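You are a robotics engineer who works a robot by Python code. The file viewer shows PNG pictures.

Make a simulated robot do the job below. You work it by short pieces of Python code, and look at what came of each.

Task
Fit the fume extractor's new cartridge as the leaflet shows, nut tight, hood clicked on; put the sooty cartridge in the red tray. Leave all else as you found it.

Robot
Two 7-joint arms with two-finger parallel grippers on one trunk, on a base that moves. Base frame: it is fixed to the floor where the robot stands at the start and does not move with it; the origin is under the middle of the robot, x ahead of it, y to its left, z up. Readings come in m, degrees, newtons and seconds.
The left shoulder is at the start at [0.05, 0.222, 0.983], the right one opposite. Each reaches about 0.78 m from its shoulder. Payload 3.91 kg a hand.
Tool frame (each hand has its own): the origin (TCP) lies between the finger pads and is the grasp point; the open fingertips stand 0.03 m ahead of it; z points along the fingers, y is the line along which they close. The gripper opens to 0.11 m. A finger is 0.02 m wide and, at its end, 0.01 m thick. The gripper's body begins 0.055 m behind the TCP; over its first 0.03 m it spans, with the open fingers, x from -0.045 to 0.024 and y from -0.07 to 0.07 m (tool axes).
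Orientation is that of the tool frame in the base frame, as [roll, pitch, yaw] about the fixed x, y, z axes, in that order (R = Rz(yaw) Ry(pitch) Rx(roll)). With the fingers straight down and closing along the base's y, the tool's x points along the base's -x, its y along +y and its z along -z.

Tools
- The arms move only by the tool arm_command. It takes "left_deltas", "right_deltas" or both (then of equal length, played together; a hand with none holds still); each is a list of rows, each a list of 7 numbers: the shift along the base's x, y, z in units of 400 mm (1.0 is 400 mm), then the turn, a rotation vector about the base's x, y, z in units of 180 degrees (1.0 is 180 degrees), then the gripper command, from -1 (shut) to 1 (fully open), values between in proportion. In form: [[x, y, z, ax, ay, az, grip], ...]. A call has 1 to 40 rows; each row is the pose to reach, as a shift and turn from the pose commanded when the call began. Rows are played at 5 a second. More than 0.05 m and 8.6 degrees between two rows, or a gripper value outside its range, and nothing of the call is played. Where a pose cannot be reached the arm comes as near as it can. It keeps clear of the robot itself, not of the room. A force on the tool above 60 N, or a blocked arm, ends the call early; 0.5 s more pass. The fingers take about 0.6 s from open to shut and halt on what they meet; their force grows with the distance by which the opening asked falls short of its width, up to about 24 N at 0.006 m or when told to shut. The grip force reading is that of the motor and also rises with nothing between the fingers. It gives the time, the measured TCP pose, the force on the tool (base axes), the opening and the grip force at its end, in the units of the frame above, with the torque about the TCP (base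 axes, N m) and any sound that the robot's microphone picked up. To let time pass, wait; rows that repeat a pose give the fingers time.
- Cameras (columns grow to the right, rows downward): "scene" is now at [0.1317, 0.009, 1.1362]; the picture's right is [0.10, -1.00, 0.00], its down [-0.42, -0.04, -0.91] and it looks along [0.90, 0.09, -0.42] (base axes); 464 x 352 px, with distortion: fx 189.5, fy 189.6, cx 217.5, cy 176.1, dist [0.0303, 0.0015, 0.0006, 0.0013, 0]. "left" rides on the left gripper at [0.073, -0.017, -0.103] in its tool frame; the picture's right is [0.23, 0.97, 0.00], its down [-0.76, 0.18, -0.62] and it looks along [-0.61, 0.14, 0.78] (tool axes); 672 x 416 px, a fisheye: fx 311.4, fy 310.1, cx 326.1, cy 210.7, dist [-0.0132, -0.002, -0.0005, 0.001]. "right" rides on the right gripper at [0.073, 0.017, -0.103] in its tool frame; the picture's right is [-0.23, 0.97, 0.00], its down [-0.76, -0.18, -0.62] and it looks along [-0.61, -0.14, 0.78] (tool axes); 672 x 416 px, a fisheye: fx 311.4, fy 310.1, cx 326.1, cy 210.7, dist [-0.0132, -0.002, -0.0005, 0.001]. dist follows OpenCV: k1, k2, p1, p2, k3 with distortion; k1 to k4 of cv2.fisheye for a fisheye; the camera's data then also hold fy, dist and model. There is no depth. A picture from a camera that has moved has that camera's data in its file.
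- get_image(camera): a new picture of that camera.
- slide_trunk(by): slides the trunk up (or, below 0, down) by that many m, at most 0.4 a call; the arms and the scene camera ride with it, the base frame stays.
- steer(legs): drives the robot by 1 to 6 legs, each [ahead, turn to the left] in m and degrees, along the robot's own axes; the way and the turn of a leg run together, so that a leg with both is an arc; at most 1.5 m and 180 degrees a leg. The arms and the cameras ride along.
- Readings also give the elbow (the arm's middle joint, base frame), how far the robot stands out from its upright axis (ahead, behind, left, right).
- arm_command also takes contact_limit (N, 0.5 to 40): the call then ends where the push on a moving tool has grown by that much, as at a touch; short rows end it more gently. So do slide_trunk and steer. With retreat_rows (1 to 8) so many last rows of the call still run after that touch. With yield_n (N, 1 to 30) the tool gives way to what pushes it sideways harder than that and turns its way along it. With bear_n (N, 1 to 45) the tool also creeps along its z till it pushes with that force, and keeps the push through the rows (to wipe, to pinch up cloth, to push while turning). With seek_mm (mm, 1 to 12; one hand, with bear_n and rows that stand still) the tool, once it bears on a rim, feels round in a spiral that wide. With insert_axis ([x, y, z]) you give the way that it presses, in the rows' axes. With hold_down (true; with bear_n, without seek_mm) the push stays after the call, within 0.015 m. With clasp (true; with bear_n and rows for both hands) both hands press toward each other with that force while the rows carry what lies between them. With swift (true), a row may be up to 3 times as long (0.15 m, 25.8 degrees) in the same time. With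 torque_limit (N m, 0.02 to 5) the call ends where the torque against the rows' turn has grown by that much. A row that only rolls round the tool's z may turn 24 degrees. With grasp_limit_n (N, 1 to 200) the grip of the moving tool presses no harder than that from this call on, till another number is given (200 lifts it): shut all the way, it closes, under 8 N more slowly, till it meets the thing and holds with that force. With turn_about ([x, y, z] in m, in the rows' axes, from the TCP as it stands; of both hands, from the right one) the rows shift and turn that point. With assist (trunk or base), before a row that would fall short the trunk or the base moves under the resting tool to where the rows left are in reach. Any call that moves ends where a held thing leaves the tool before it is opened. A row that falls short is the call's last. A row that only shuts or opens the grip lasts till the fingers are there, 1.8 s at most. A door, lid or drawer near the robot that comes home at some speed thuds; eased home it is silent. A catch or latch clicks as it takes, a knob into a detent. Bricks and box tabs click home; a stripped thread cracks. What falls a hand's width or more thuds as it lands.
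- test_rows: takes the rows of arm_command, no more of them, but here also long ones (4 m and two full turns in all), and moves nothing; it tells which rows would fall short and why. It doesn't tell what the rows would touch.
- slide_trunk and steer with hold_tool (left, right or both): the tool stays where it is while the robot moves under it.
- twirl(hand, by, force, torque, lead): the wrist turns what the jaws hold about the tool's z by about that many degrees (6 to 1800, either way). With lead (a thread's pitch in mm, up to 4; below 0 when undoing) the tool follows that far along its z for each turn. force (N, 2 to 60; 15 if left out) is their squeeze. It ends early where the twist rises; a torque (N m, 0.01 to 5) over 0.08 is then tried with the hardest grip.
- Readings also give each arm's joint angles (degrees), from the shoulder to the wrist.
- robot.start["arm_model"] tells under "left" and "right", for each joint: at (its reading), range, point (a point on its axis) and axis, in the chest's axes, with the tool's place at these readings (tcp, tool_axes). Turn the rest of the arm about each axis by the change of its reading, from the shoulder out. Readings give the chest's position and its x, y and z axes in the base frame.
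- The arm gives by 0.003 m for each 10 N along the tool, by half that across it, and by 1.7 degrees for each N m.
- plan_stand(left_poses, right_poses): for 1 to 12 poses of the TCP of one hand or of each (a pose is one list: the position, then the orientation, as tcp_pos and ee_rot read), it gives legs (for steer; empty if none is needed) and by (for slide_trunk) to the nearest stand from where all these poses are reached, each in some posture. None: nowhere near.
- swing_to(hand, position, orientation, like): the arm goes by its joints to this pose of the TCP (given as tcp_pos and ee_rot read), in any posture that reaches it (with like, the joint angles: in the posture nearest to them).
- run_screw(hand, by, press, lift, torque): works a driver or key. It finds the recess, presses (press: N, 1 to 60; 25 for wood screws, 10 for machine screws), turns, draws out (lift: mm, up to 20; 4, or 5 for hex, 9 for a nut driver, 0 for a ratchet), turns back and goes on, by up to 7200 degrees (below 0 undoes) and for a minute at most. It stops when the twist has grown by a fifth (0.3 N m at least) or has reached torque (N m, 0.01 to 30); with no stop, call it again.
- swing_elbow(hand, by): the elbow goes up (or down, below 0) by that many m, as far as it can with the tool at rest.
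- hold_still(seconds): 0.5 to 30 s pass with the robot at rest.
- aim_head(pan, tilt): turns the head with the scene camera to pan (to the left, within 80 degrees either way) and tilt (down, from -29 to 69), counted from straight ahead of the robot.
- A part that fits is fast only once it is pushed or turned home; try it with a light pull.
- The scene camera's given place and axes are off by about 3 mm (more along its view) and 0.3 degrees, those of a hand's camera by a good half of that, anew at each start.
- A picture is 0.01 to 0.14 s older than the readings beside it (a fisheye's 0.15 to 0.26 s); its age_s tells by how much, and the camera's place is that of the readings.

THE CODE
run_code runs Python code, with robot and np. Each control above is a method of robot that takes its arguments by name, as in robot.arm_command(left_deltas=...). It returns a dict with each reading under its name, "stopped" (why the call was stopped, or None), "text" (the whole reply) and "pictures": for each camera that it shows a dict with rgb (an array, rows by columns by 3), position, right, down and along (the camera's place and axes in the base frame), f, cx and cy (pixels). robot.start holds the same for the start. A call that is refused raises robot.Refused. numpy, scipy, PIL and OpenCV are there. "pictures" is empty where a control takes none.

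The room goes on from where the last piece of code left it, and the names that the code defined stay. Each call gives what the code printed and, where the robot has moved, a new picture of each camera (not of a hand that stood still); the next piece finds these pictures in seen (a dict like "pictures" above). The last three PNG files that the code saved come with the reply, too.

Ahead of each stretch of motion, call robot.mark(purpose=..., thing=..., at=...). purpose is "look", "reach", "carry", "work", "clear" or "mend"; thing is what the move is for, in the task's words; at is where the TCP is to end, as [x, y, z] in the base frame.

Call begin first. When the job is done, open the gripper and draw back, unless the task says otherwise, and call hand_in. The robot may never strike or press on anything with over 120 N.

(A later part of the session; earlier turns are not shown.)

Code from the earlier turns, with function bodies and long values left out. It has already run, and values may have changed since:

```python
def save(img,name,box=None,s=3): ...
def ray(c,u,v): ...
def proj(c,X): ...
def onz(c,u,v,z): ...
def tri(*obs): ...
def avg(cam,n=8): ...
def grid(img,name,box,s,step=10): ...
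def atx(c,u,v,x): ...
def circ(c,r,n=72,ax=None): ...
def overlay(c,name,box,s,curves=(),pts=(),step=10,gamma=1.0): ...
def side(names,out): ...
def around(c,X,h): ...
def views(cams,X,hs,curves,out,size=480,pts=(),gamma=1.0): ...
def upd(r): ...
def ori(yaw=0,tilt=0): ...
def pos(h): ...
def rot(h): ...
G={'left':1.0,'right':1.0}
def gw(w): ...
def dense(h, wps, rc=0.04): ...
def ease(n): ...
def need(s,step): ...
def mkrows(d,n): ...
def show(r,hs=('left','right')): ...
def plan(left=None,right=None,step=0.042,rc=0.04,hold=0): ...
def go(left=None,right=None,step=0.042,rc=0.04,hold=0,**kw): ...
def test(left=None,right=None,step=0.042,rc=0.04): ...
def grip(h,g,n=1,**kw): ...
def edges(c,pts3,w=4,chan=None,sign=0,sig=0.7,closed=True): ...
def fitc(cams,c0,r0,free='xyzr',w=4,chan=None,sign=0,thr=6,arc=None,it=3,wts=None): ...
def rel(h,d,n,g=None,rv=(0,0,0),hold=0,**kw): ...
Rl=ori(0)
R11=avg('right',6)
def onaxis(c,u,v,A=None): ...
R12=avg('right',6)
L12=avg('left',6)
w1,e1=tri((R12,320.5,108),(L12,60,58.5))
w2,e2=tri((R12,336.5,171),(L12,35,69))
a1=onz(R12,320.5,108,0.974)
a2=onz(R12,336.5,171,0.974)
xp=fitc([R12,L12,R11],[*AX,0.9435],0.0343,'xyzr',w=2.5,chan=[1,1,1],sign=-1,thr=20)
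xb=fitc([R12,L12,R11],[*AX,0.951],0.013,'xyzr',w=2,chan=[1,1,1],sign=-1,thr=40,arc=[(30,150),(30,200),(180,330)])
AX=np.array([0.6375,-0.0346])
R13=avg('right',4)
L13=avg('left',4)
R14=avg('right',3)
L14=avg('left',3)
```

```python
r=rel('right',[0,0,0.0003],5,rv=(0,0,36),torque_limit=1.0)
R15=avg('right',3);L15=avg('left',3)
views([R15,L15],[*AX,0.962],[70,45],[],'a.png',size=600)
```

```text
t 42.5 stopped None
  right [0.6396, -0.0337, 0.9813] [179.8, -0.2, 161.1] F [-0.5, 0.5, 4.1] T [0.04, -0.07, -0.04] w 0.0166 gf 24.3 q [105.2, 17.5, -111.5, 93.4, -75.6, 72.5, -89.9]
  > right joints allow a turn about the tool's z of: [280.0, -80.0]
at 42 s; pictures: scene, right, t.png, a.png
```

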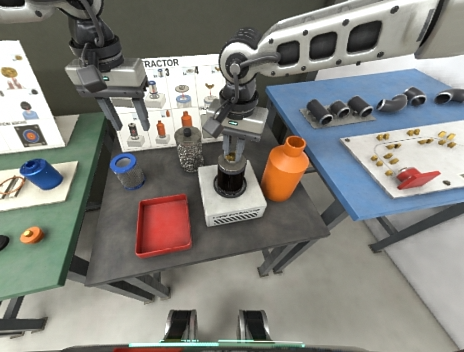

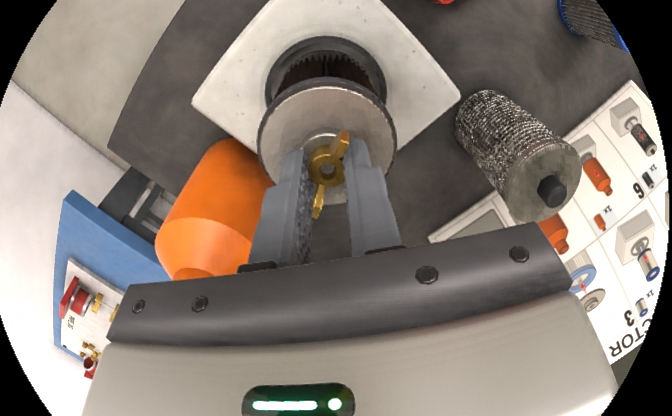

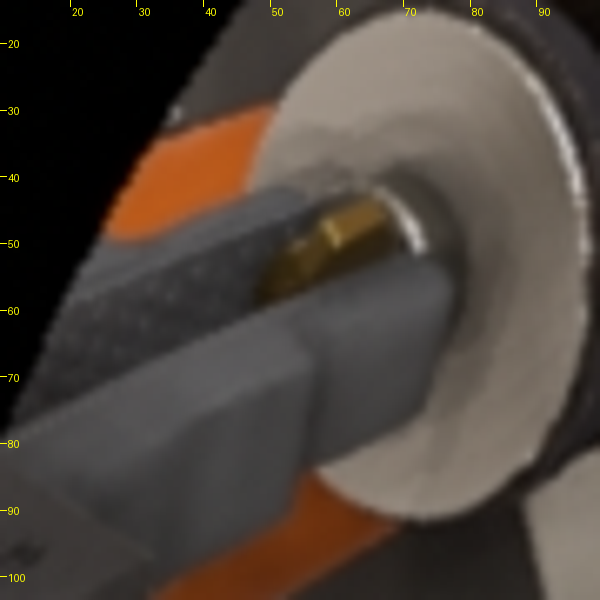

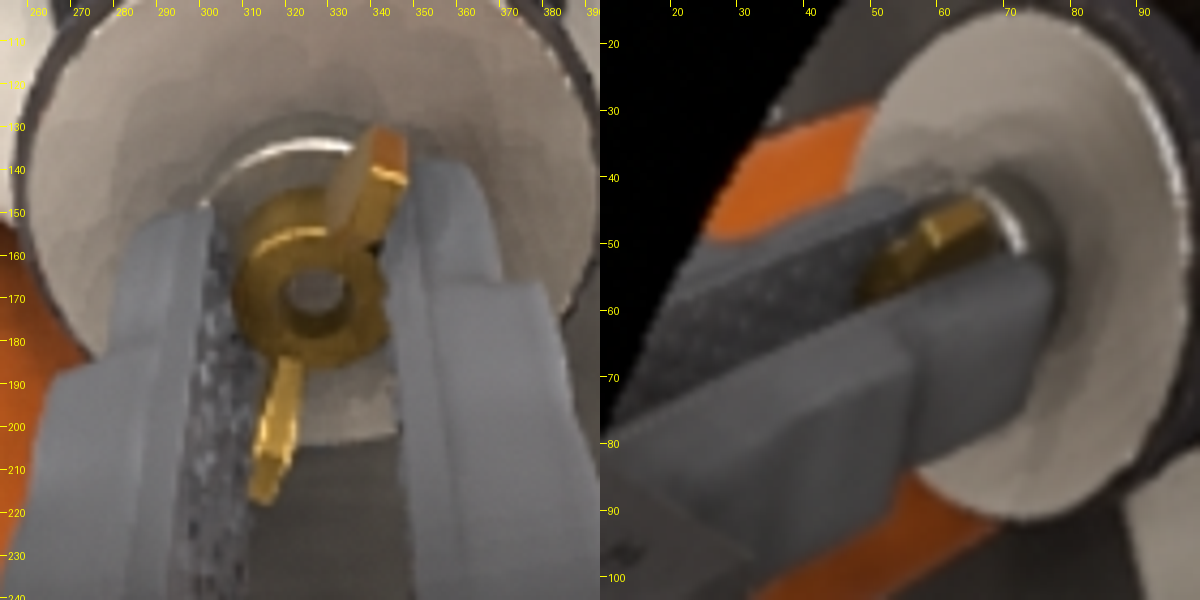

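```python
def yaw(h): 
    x=rot(h).apply([-1,0,0]); return np.degrees(np.arctan2(x[1],x[0]))
def nutview(name='a.png'):
    Rn=avg('right',3);Ln=avg('left',3);Sn=avg('scene',2)
    views([Rn,Ln],[*AX,0.962],[60,40],[],name,size=600); return Rn,Ln,Sn
r=rel('right',[0,0,0.003],4,rv=(0,0,60),hold=2,torque_limit=0.8)
print(yaw('right'))
R16,L16,S16=nutview()
```

```text
t 43.7 stopped None
  right [0.6388, -0.0336, 0.9823] [179.6, 0.1, -138.7] F [0.5, 4.4, -2.9] T [0.1, -0.09, -0.07] w 0.0165 gf 24.2 q [102.4, 18.5, -107.7, 93.5, -78.5, 75.6, -149.2]
  > right joints allow a turn about the tool's z of: [340.0, -20.0]
41.300000000000004
at 44 s; pictures: scene, right, t.png, a.png
```

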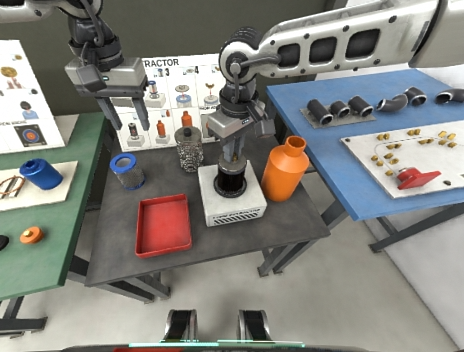

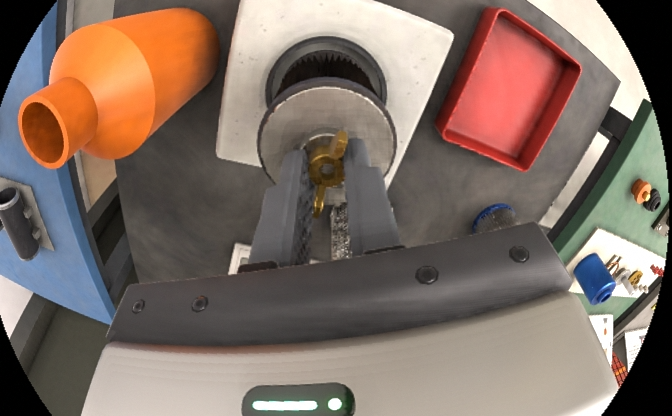

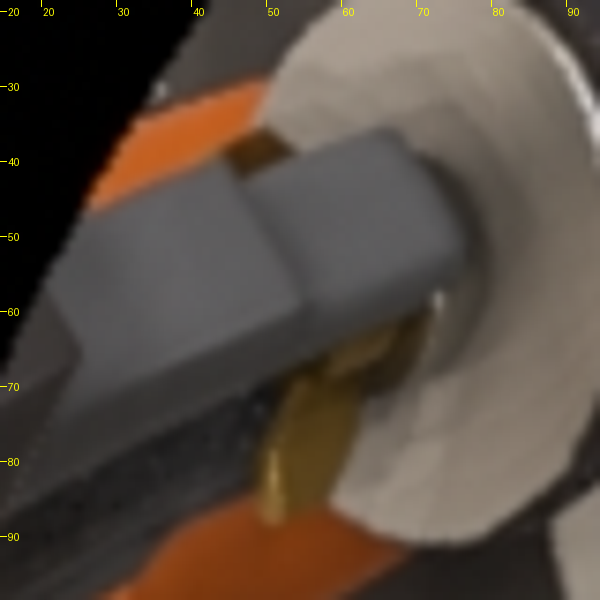

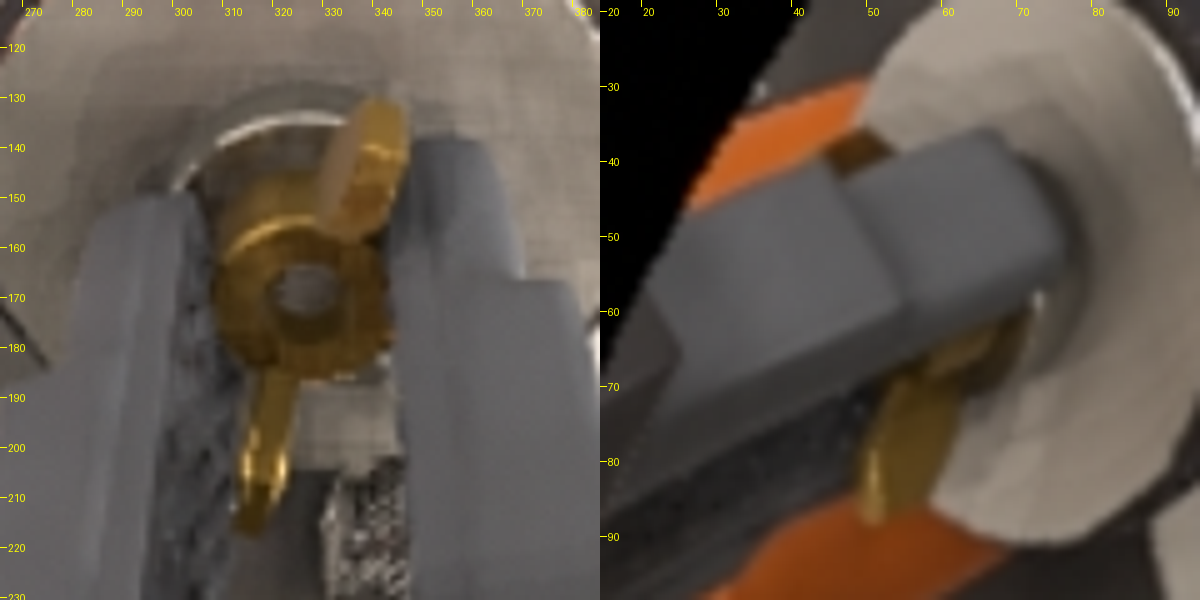

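```python
def rollrows(by,d,g,start=(0,0,0),a0=0,mx=22):
    n=int(np.ceil(abs(by)/mx)); 
    return [list(map(float,np.r_[(np.array(start)+np.array(d)*(i+1)/n)/0.4,0,0,(a0+by*(i+1)/n)/180,g])) for i in range(n)]
def back(by,d=(0,0,0),close=True):
    g=gw(0.062)
    rows=[[0,0,0,0,0,0,g]]+rollrows(by,d,g)
    if close: rows+=[rows[-1][:6]+[-1.0]]
    r=upd(robot.arm_command(right_deltas=rows));G['right']=rows[-1][6];show(r,['right']);return r
def stroke(by,dz,hold=2,**kw):
    rows=rollrows(by,(0,0,dz),-1.0);rows+=[rows[-1]]*hold
    r=upd(robot.arm_command(right_deltas=rows,**kw));show(r,['right']);return r
r=back(-210,(0,0.0007,0))
R17=avg('right',3);L17=avg('left',3)
views([R17,L17],[*AX,0.962],[60,40],[],'a.png',size=600)
```

```text
t 47.9 stopped None
  right [0.6381, -0.0342, 0.9843] [-179.9, -0.2, 11.4] F [-1.0, 3.2, -0.4] T [0.1, 0.02, -0.02] w 0.017 gf 23.7 q [116.0, 11.8, -125.5, 93.5, -62.9, 61.4, 55.6]
  > right joints allow a turn about the tool's z of: [130.0, -230.0]
at 48 s; pictures: scene, right, t.png, a.png
```

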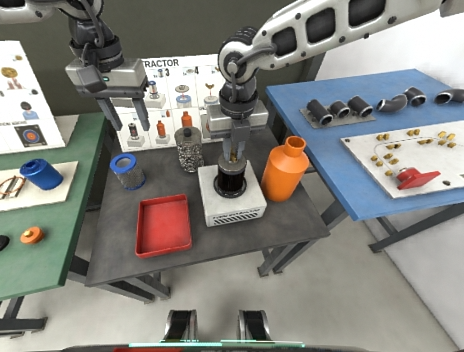

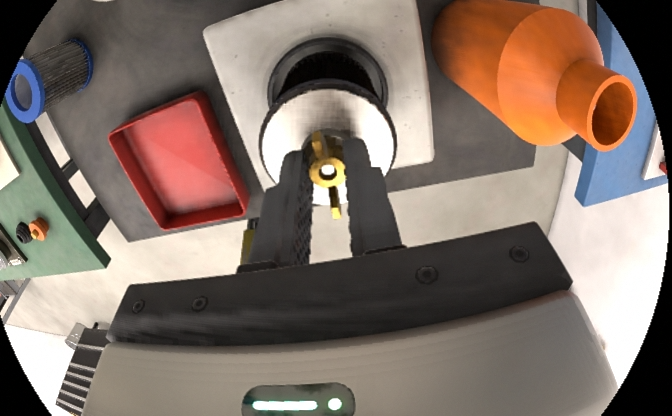

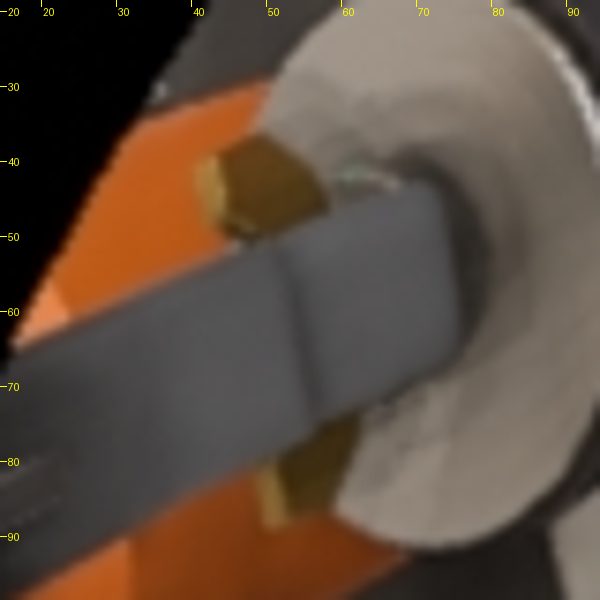

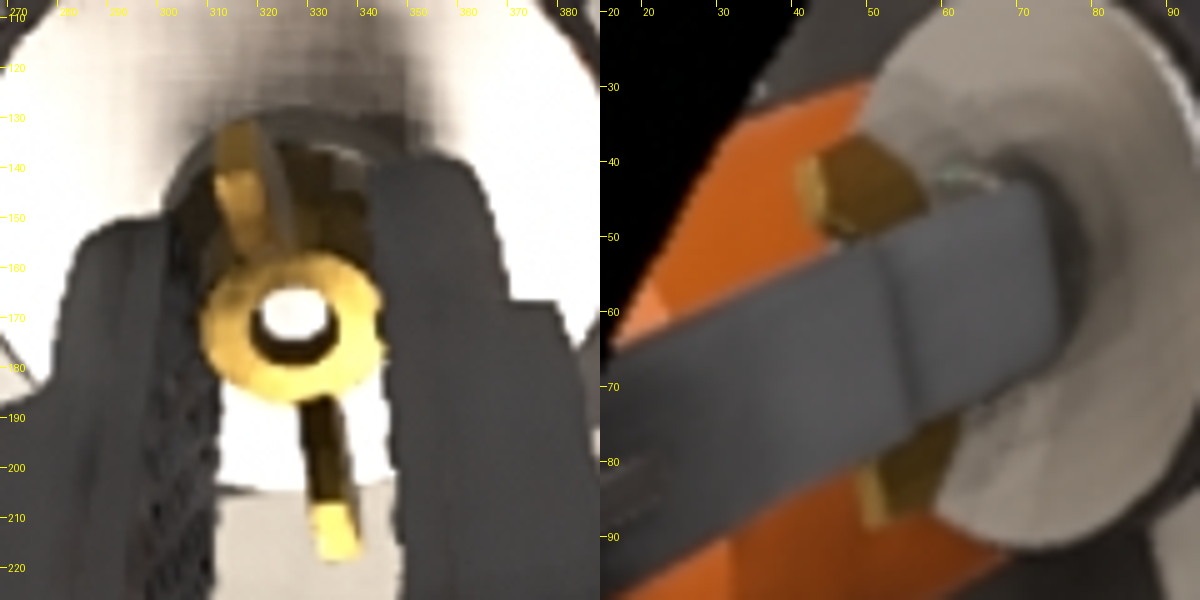

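```python
rows=rollrows(210,(0,0.0005,0.003),-1.0);rows+=[rows[-1]]*2
r=upd(robot.arm_command(right_deltas=rows,torque_limit=0.6));show(r,['right'])
R18,L18,S18=nutview()
```

```text
t 50.4 stopped None
  right [0.6384, -0.0346, 0.9844] [179.9, -0.5, -139.0] F [-3.2, -1.8, -2.3] T [-0.03, 0.0, -0.07] w 0.017 gf 23.8 q [102.0, 18.2, -106.8, 93.1, -78.6, 77.1, -148.8]
  > right joints allow a turn about the tool's z of: [340.0, -20.0]
at 50 s; pictures: scene, right, t.png, a.png
```

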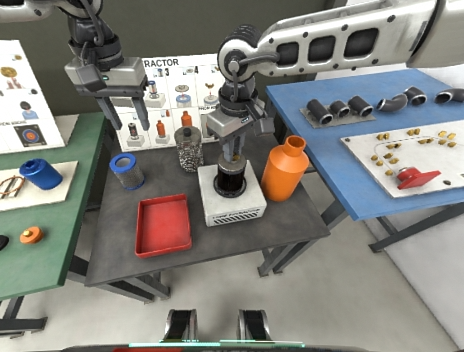

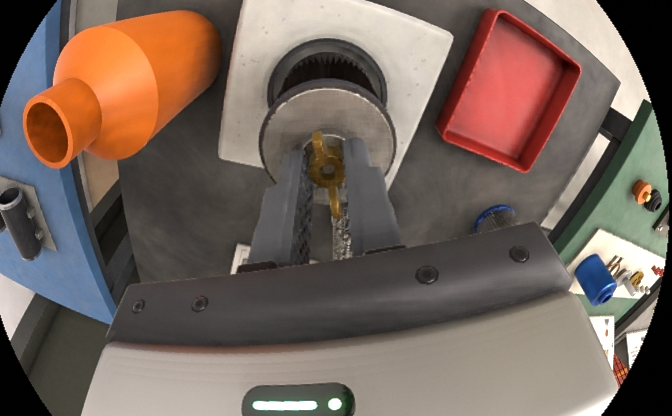

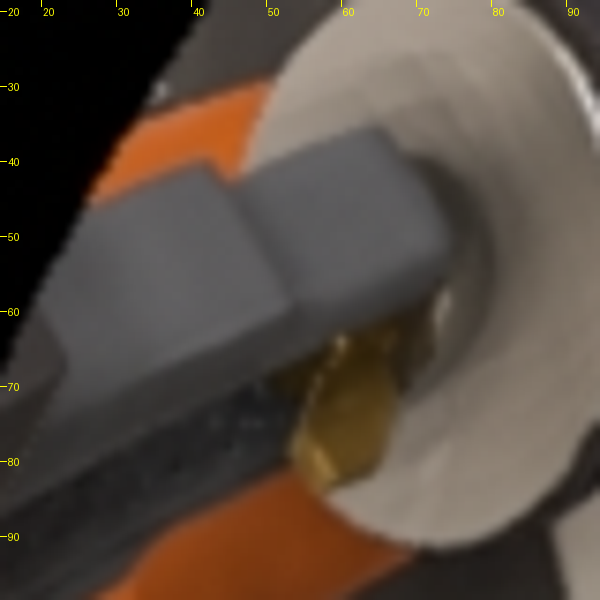

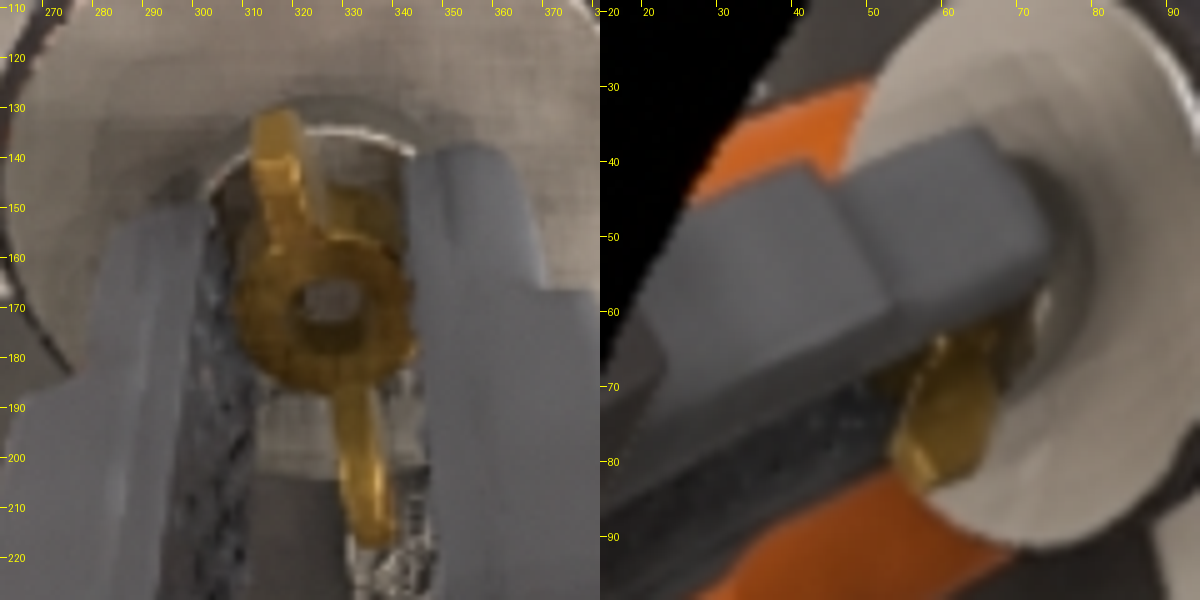

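```python
turned=300
dzb=-0.0025
for i in range(3):
    back(-180,(0,0,dzb)); r=stroke(180,0.004,torque_limit=0.6); turned+=180; dzb=-0.0035
    if r['stopped'] or r['right_ft_force'][2]>-1.8 or 'heard' in r['text']: break
print('turned',turned)
R19,L19,S19=nutview()
```

```text
t 54.2 stopped None
  right [0.6381, -0.0347, 0.9844] [180.0, -0.1, 40.9] F [-0.6, -1.0, 0.2] T [0.03, 0.06, 0.03] w 0.017 gf 24.1 q [112.6, 14.2, -120.4, 93.9, -67.9, 65.7, 28.3]
  > right joints allow a turn about the tool's z of: [160.0, -200.0]
t 56.5 stopped None
  right [0.6387, -0.0323, 0.9847] [-180.0, -0.1, -138.8] F [-1.2, 0.7, -7.1] T [0.03, -0.02, -0.01] w 0.017 gf 24.2 q [101.7, 18.5, -105.8, 93.4, -79.4, 77.6, -148.8]
  > right joints allow a turn about the tool's z of: [340.0, -20.0]
t 60.5 stopped None
  right [0.6382, -0.0327, 0.9849] [179.8, 0.0, 41.2] F [0.0, -1.6, -0.4] T [-0.03, -0.02, -0.01] w 0.017 gf 24.3 q [112.0, 14.5, -119.1, 93.5, -68.6, 67.1, 28.3]
  > right joints allow a turn about the tool's z of: [160.0, -200.0]
t 62.8 stopped None
  right [0.6372, -0.0334, 0.9852] [179.9, -0.2, -138.7] F [-1.5, 2.0, -8.5] T [-0.03, -0.06, -0.04] w 0.017 gf 23.9 q [101.3, 18.8, -105.1, 93.5, -79.6, 78.2, -148.8]
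  > right joints allow a turn about the tool's z of: [340.0, -20.0]
t 67.0 stopped None
  right [0.6389, -0.034, 0.9862] [179.8, 0.0, 41.2] F [-0.8, 1.5, 0.1] T [-0.01, 0.04, -0.02] w 0.017 gf 24.4 q [110.5, 15.2, -117.2, 93.5, -70.4, 68.5, 28.9]
  > right joints allow a turn about the tool's z of: [160.0, -200.0]
t 69.3 stopped None
  right [0.6379, -0.0355, 0.9863] [179.8, -0.6, -138.5] F [-3.6, 1.3, -9.9] T [0.04, 0.05, -0.01] w 0.017 gf 24.2 q [99.8, 19.0, -103.7, 93.2, -80.6, 79.5, -149.0]
  > right joints allow a turn about the tool's z of: [340.0, -20.0]
turned 840
at 69 s; pictures: scene, t.png, a.png
```

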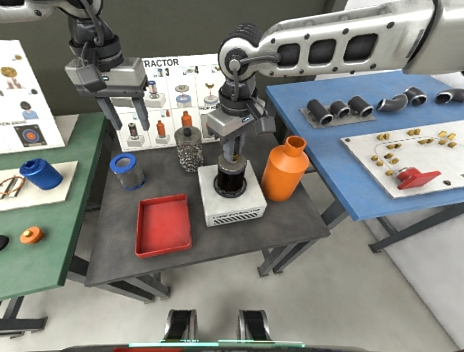

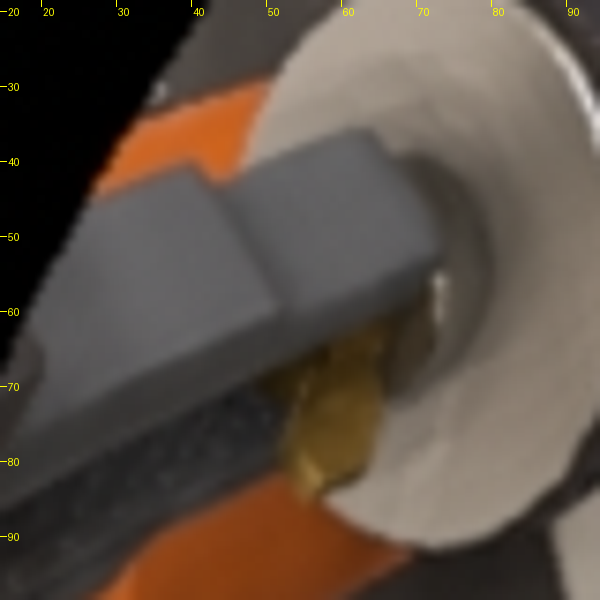

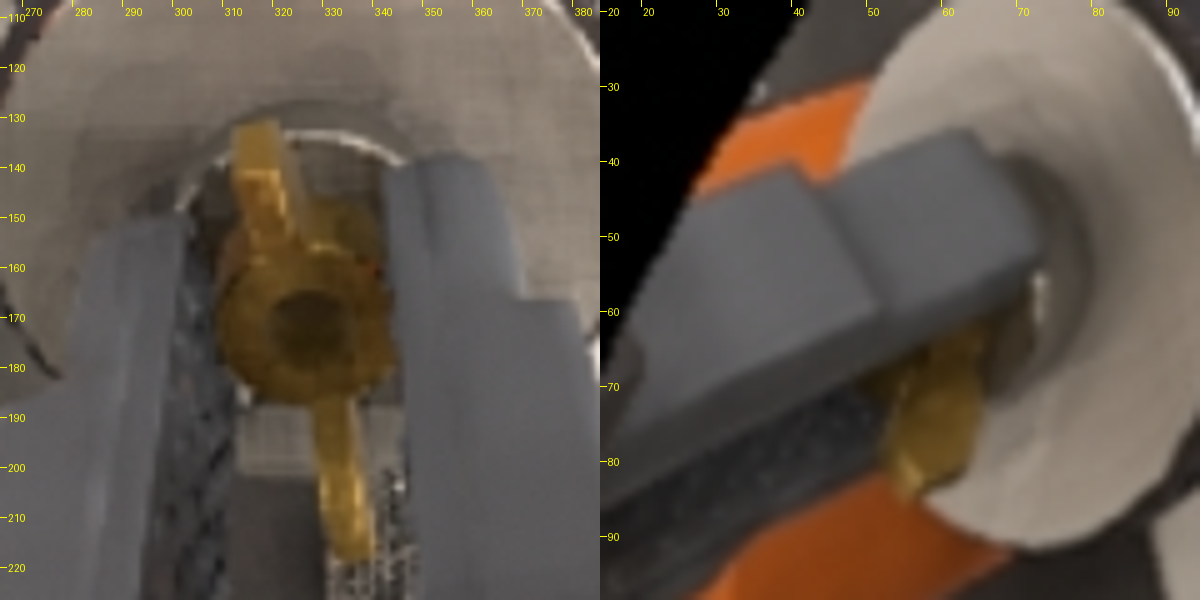

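```python
for i in range(4):
    back(-180,(0,0,dzb)); r=stroke(180,0.003,torque_limit=0.6); turned+=180; dzb=-0.0025
    if r['stopped'] or r['right_ft_force'][2]>-1.8 or 'heard' in r['text']: break
print('turned',turned)
R19,L19,S19=nutview()
```

```text
t 73.3 stopped None
  right [0.6393, -0.0332, 0.9869] [179.9, 0.1, 41.0] F [-0.8, 0.2, -0.8] T [0.01, 0.05, -0.01] w 0.017 gf 24.1 q [108.1, 16.1, -114.4, 93.3, -72.9, 70.8, 29.9]
  > right joints allow a turn about the tool's z of: [160.0, -200.0]
t 75.6 stopped None
  right [0.6379, -0.0344, 0.9875] [179.8, -0.2, -139.0] F [-1.0, -2.4, -3.6] T [0.02, -0.03, 0.02] w 0.017 gf 23.8 q [98.9, 19.3, -102.6, 93.5, -81.9, 80.0, -148.0]
  > right joints allow a turn about the tool's z of: [340.0, -20.0]
t 79.0 stopped None
  right [0.6386, -0.0347, 0.9867] [179.9, -0.1, 41.3] F [0.2, 0.7, -0.6] T [0.06, 0.02, 0.04] w 0.017 gf 23.4 q [108.0, 16.3, -114.6, 93.6, -73.1, 70.5, 29.8]
  > right joints allow a turn about the tool's z of: [160.0, -200.0]
t 81.3 stopped None
  right [0.6388, -0.0334, 0.9861] [179.7, -0.2, -138.8] F [-3.3, 1.6, -6.8] T [-0.02, 0.0, -0.06] w 0.017 gf 24.0 q [99.2, 19.1, -103.2, 93.2, -81.4, 79.6, -148.7]
  > right joints allow a turn about the tool's z of: [340.0, -20.0]
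t 85.3 stopped None
  right [0.6376, -0.0326, 0.9866] [-180.0, -0.1, 41.0] F [-1.0, -1.0, -0.4] T [0.02, -0.03, 0.01] w 0.017 gf 24.4 q [107.4, 16.5, -113.6, 93.4, -73.5, 71.2, 30.0]
  > right joints allow a turn about the tool's z of: [160.0, -200.0]
t 87.6 stopped None
  right [0.6378, -0.0349, 0.9878] [179.9, -0.3, -138.7] F [-4.3, -0.7, -2.9] T [-0.04, 0.05, 0.02] w 0.017 gf 23.8 q [99.2, 19.2, -103.1, 93.4, -81.4, 79.7, -148.7]
  > right joints allow a turn about the tool's z of: [340.0, -20.0]
t 91.0 stopped None
  right [0.6378, -0.0319, 0.9881] [179.9, 0.0, 41.0] F [-2.0, 0.2, 0.7] T [-0.04, 0.04, 0.0] w 0.017 gf 24.2 q [107.4, 16.4, -113.6, 93.2, -73.6, 71.4, 30.0]
  > right joints allow a turn about the tool's z of: [160.0, -200.0]
t 93.4 stopped None
  right [0.6382, -0.0347, 0.99] [179.7, -0.1, -138.6] F [0.2, -0.5, 0.2] T [-0.07, 0.02, 0.01] w 0.017 gf 24.0 q [99.5, 19.2, -102.7, 93.3, -81.3, 80.1, -148.6]
  > right joints allow a turn about the tool's z of: [340.0, -20.0]
turned 1560
at 93 s; pictures: scene, right, t.png, a.png
```

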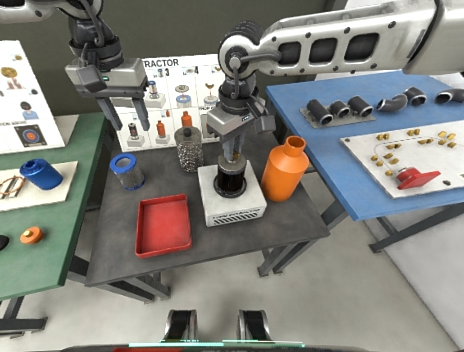

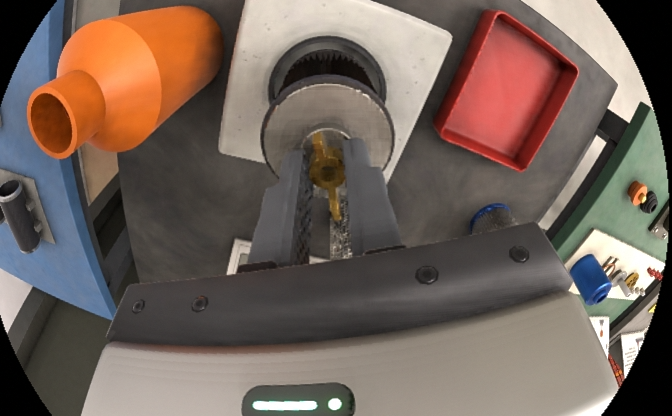

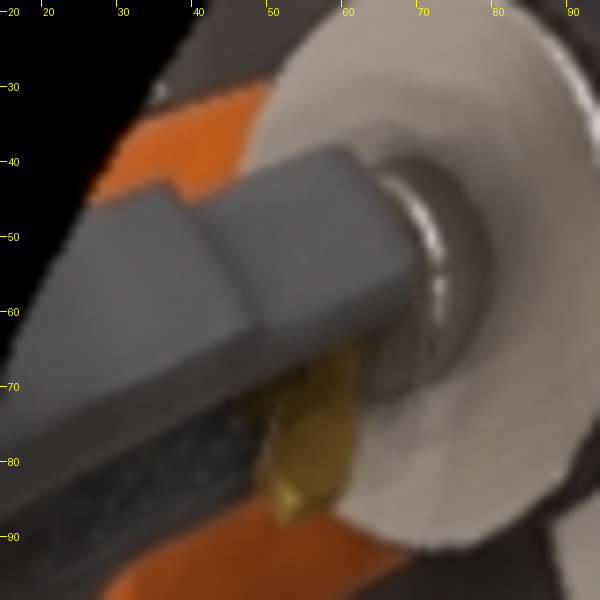

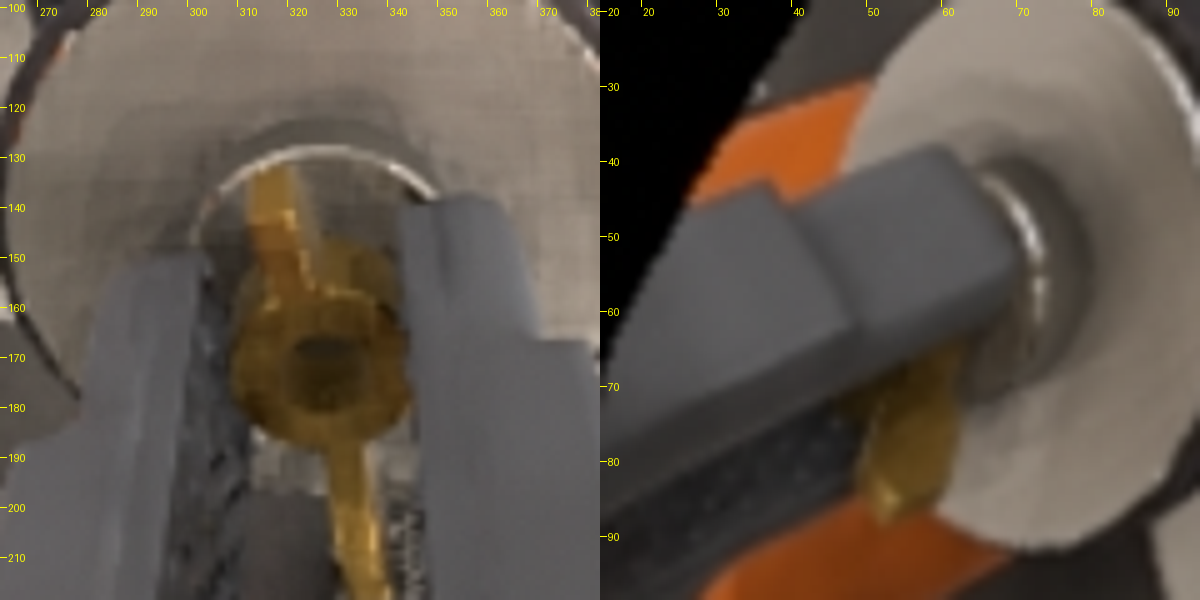

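```python
NG=pos('right');NR=rot('right');Rnut=R19
robot.mark(purpose="carry",thing="wing nut",at=[0.64,-0.23,1.08])
r=rel('right',[0,0,0.025],5,contact_limit=7)
R20,L20,S20=nutview()
```

```text
t 94.8 stopped None
  right [0.6396, -0.033, 1.0138] [179.8, -0.2, -138.9] F [-0.2, -0.7, -0.7] T [-0.01, 0.03, -0.01] w 0.017 gf 23.7 q [101.6, 19.5, -100.9, 93.0, -79.2, 82.6, -149.0]
  > right joints allow a turn about the tool's z of: [340.0, -20.0]
at 95 s; pictures: scene, right, t.png, a.png
```

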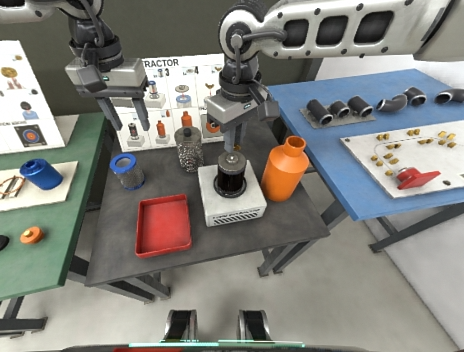

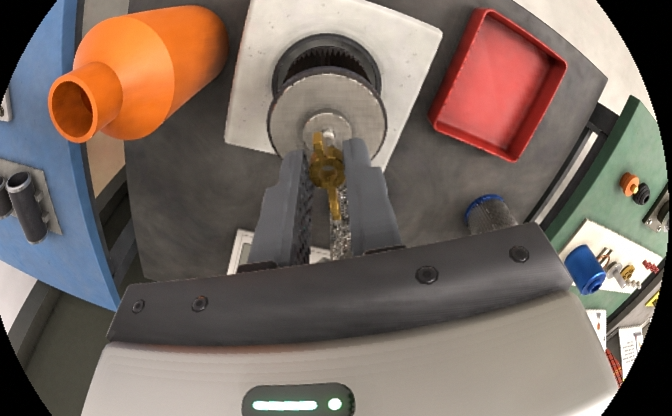

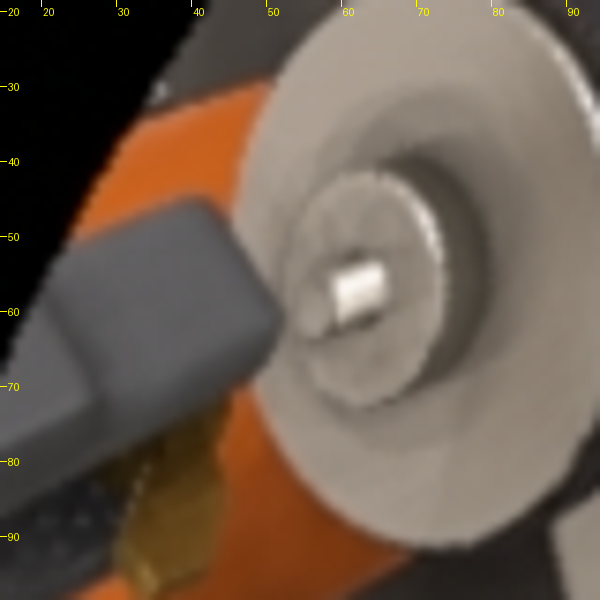

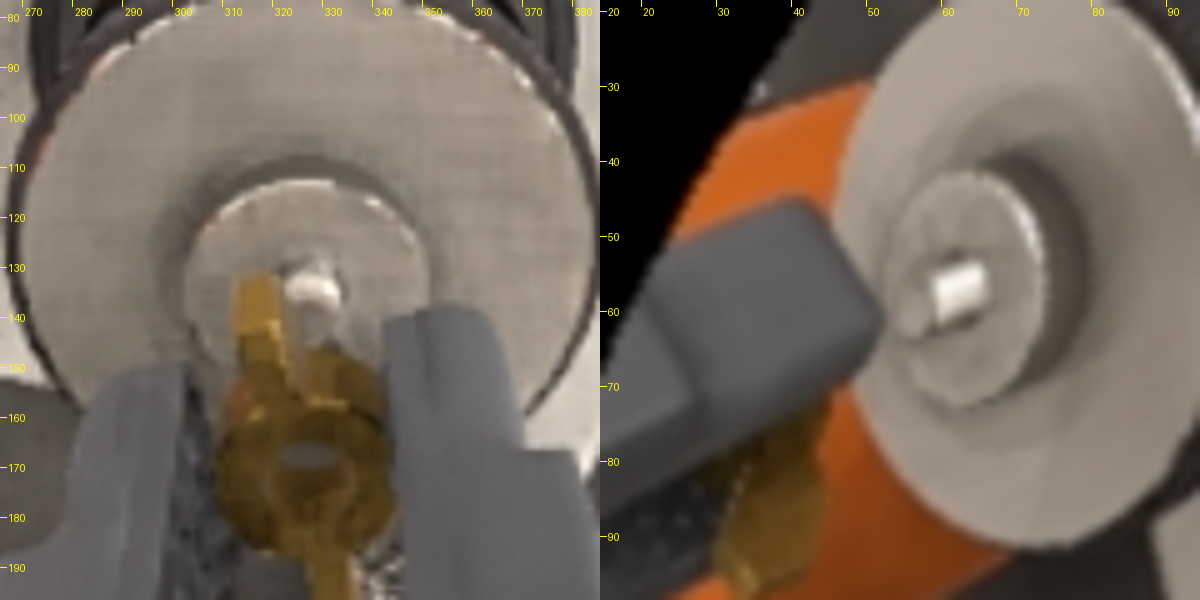

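```python
r=go(right=[([0.639,-0.034,1.06],None,None),([0.62,-0.24,1.09],None,None)])
robot.mark(purpose="reach",thing="cover plate",at=[*AX,0.975])
r=go(left=[([*AX,1.05],Rl,None),([*AX,1.005],None,None)],hold=1)
L21=avg('left',4);R21=avg('right',4)
xp=fitc([L21],[*AX,0.9438],0.0343,'xy',w=3,chan=[1,1,1],sign=-1,thr=20)
xp2=fitc([L21],[*AX,0.9438],0.0343,'xyz',w=3,chan=[1,1,1],sign=-1,thr=20)
xp3=fitc([L21,R21],[*AX,0.9438],0.0343,'xyzr',w=3,chan=[1,1,1],sign=-1,thr=20)
cs=[circ([*AX,0.9438],0.0343),circ([*AX,0.951],0.013),circ([*AX,0.9617],0.003,24)]
views([L21,R21],[*AX,0.955],[70,45],cs,'a.png',size=700)
```

```text
t 97.0 stopped None
  right [0.6179, -0.2416, 1.0916] [179.8, -0.1, -138.9] F [-0.5, 0.7, -1.0] T [0.02, -0.01, -0.04] w 0.017 gf 23.6 q [110.6, 55.5, -97.8, 107.1, -75.9, 95.4, -169.3]
  > right joints allow a turn about the tool's z of: [350.0, 0.0]
t 99.1 stopped None
  left [0.636, -0.0357, 1.0035] [-179.8, -0.2, -179.6] F [0.6, -0.4, -0.1] T [0.0, 0.0, 0.0] w 0.0496 gf 0.0 q [100.3, 5.6, -101.5, 82.6, -78.1, 80.9, -104.9]
  > left joints allow a turn about the tool's z of: [60.0, -300.0]
fit [ 0.6358 -0.0351  0.9438  0.0343] rms 0.61 med 0.29 n 25
fit [ 0.6366 -0.0351  0.9394  0.0343] rms 0.35 med 0.24 n 68
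fit [ 0.6369 -0.0355  0.9454  0.034 ] rms 0.36 med 0.15 n 78
at 99 s; pictures: scene, right, left, t.png, a.png
```

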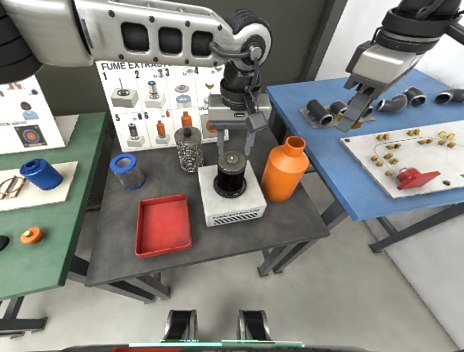

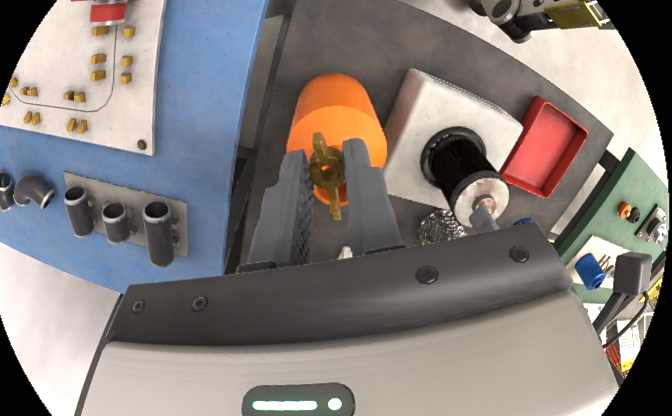

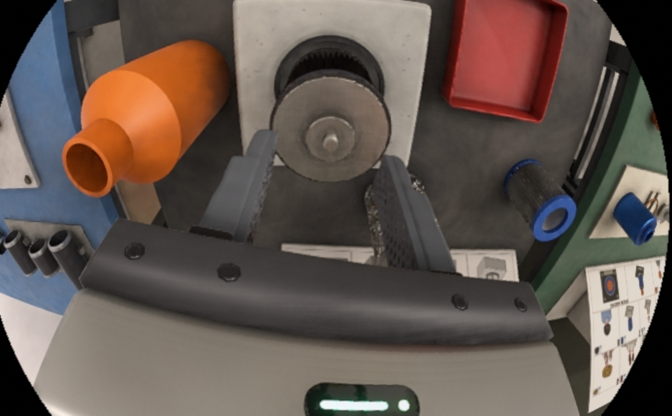

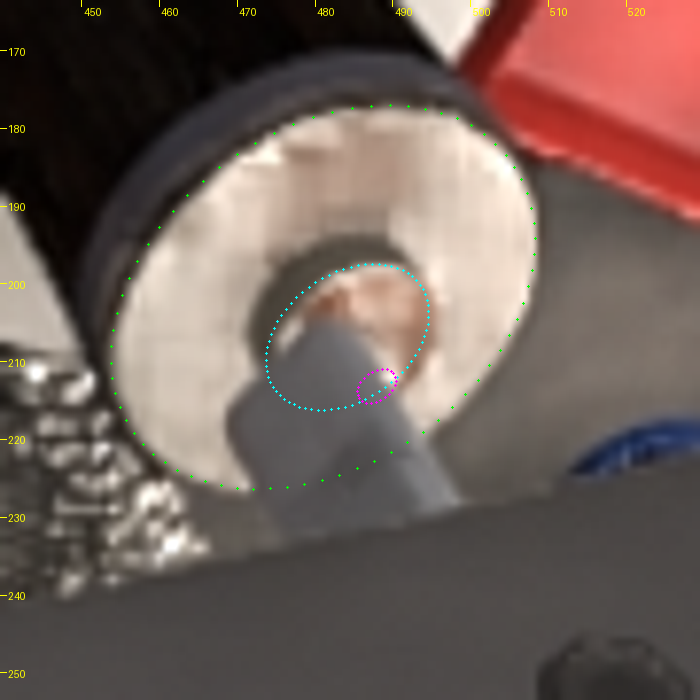

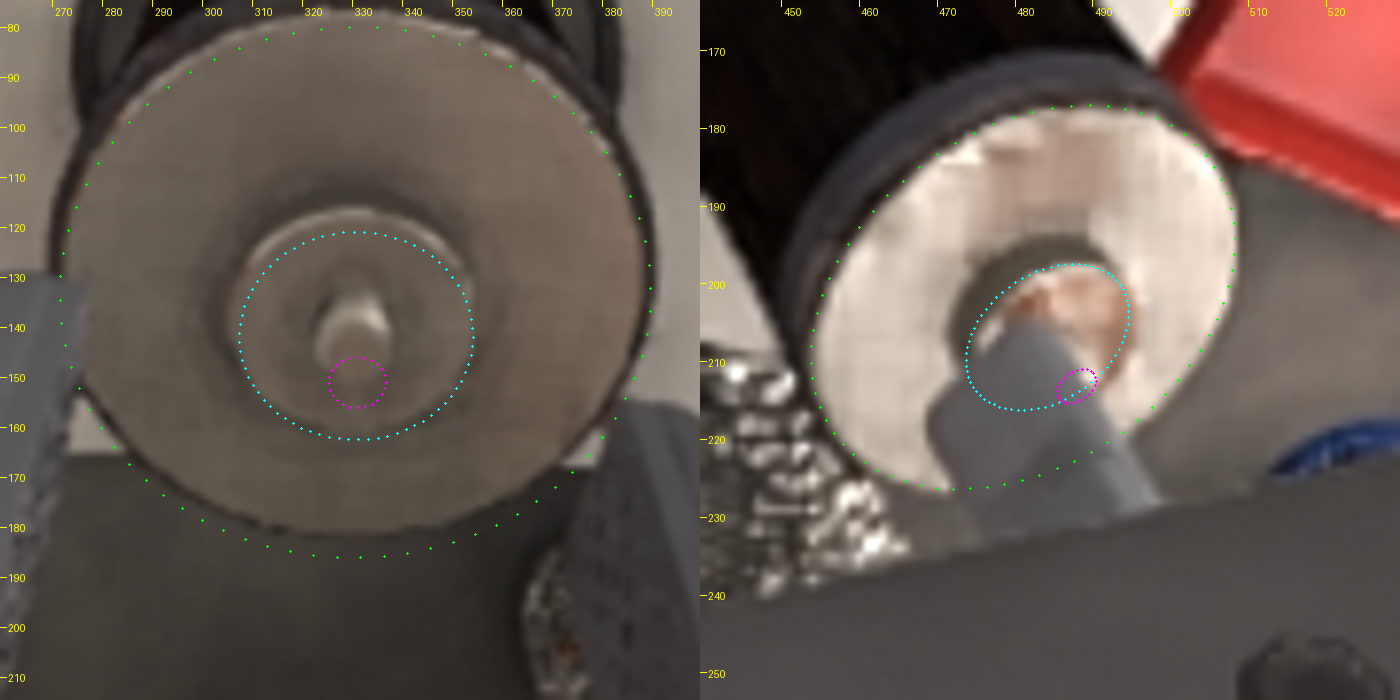

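```python
p=pos('left')
r=go(left=[([0.637,-0.035,0.981],Rl,gw(0.04))],step=0.015)
r=rel('left',[0,0,-0.011],5,contact_limit=3)
```

```text
t 99.9 stopped None
  left [0.6378, -0.036, 0.9819] [179.8, 0.3, 179.9] F [-0.1, -0.5, -0.4] T [-0.01, -0.03, -0.02] w 0.04 gf 0.0 q [99.2, 5.0, -104.3, 82.4, -79.2, 78.2, -105.3]
  > left joints allow a turn about the tool's z of: [60.0, -300.0]
t 101.7 stopped stopped in row 5 (left hand): the force on the tool changed by as much as was asked; the commanded pose now lies on the row's line, as far along as the tool got
  left [0.6384, -0.0352, 0.9732] [179.9, 0.2, 179.9] F [0.1, 0.3, 1.0] T [0.01, 0.03, 0.02] w 0.04 gf 0.0 q [98.2, 5.1, -104.9, 82.4, -80.0, 77.3, -105.2]
  > left joints allow a turn about the tool's z of: [60.0, -300.0]
  > stopped in row 5 (left hand): the force on the tool changed by as much as was asked; the commanded pose now lies on the row's line, as far along as the tool got
at 102 s; pictures: scene, left
```

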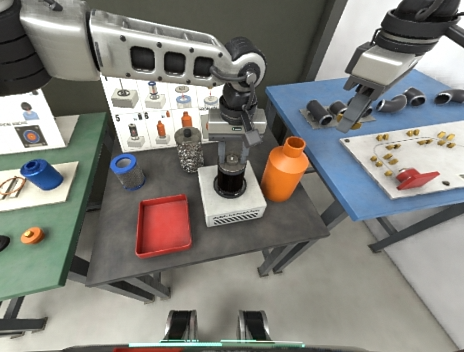

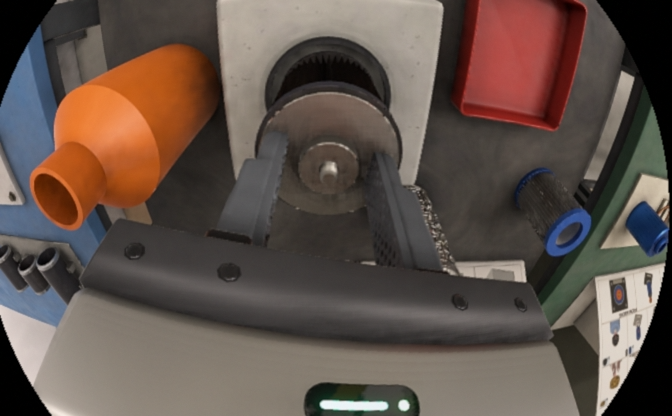

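```python
r=rel('left',[-0.0005,0,0.0008],1,g=gw(0.04)) if False else None
r=upd(robot.arm_command(left_deltas=[[-0.0005/0.4,0,0.0008/0.4,0,0,0,gw(0.032)],[-0.0005/0.4,0,0.0008/0.4,0,0,0,-1],[-0.0005/0.4,0,0.0008/0.4,0,0,0,-1]]));G['left']=-1;show(r,['left'])
PG=pos('left');Lp0=avg('left',4)
PP=np.array([0.682,0.165])
robot.mark(purpose="carry",thing="cover plate",at=[*PP,0.795])
r=rel('left',[0,0,0.04],6,contact_limit=8)
Lp1=avg('left',4);R22=avg('right',4);S22=avg('scene',4)
side([overlay(Lp0,'/tmp/t.png',(250,70,410,230),3.5).copy(),overlay(Lp1,'/tmp/t.png',(250,70,410,230),3.5).copy(),overlay(R22,'/tmp/t.png',(430,150,540,260),5).copy()],'a.png')
```

```text
t 102.9 stopped None
  left [0.6384, -0.0354, 0.9737] [179.8, 0.2, 179.9] F [-0.4, 1.8, -0.4] T [0.05, 0.03, 0.01] w 0.0267 gf 24.0 q [98.3, 4.9, -104.8, 82.3, -80.0, 77.5, -105.1]
  > left joints allow a turn about the tool's z of: [60.0, -300.0]
t 105.0 stopped None
  left [0.6368, -0.0343, 1.0138] [179.9, 0.2, 179.9] F [1.1, 0.1, -0.9] T [0.01, -0.07, 0.02] w 0.0267 gf 23.6 q [101.9, 5.8, -101.7, 82.9, -77.0, 81.4, -105.5]
  > left joints allow a turn about the tool's z of: [60.0, -300.0]
at 105 s; pictures: scene, left, t.png, a.png
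```

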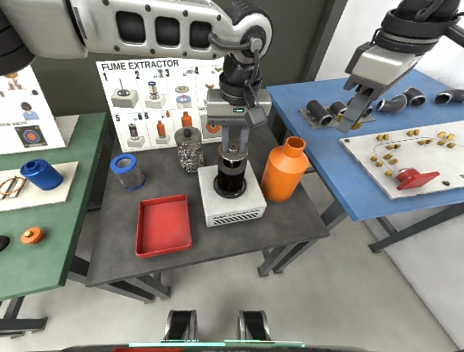

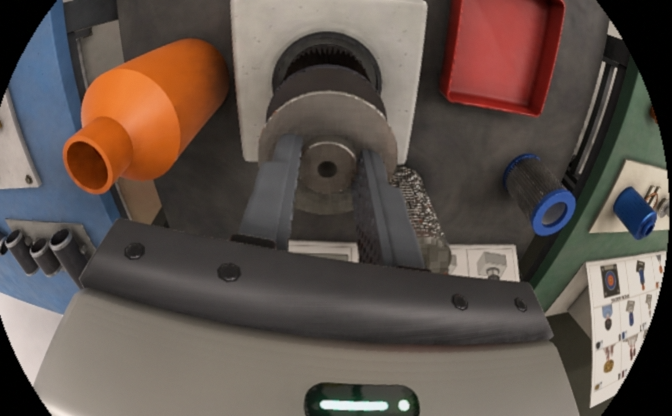

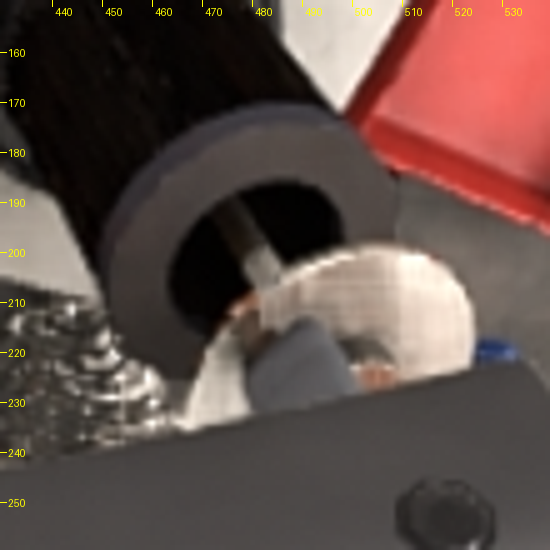

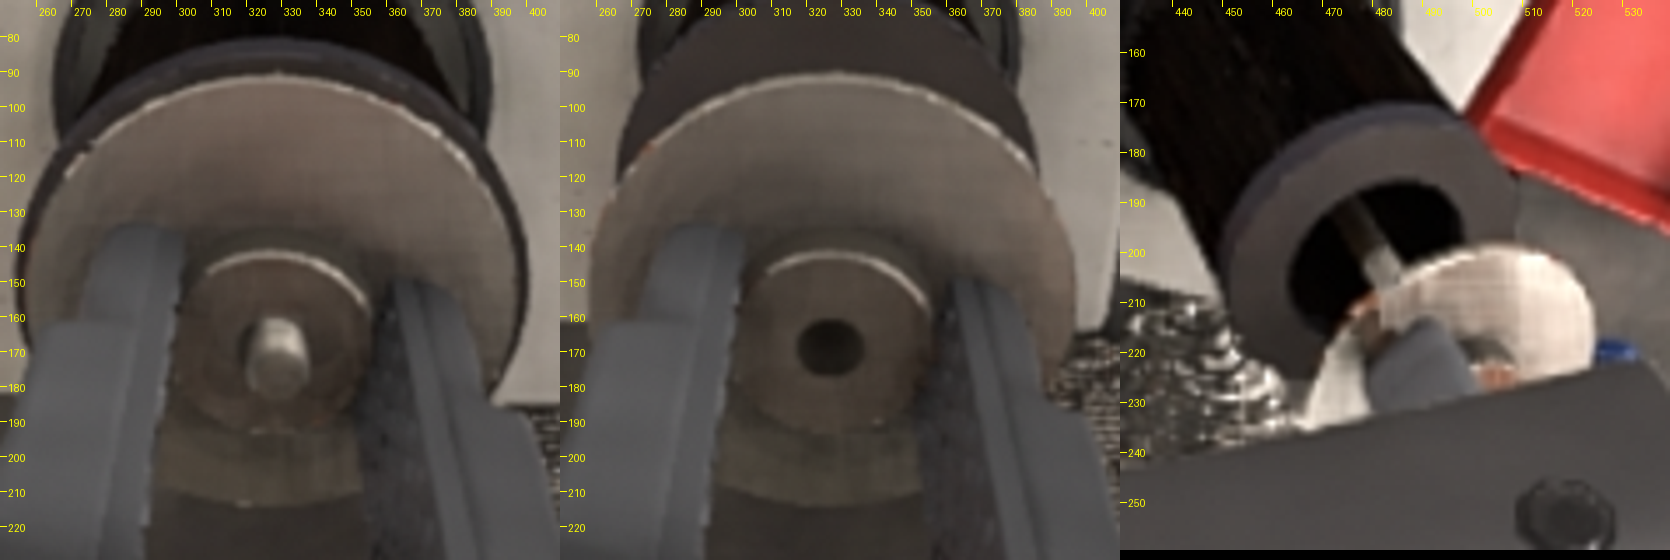

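```python
PP=np.array([0.676,0.16])
def body(p,z): 
    c=np.array([[-0.024,-0.07],[0.045,-0.07],[0.045,0.07],[-0.024,0.07],[-0.024,-0.07]])
    return np.array([np.r_[p+c[i]+(c[i+1]-c[i])*t,z] for i in range(4) for t in np.linspace(0,1,15)])
TC=np.array([0.541,0.155])
overlay(L12,'a.png',(120,0,470,220),3.5,[circ([*PP,0.76],0.035),body(PP,0.85)],step=20)
overlay(S22,'b.png',(95,130,275,270),6,[circ([*PP,0.76],0.035),body(PP,0.85),circ([*TC,0.762],0.038)],step=20)
for n,(u,v) in dict(FL=(135.5,253),FR=(190.5,243.5),BR=(185.5,194.5),BL=(138,201.5)).items(): print(n,onz(S22,u,v,0.795))
```

```text
FL [0.4585 0.2104 0.795 ]
FR [0.4823 0.0731 0.795 ]
BR [0.6336 0.1031 0.795 ]
BL [0.608  0.2443 0.795 ]
at 105 s; pictures: a.png, b.png
```

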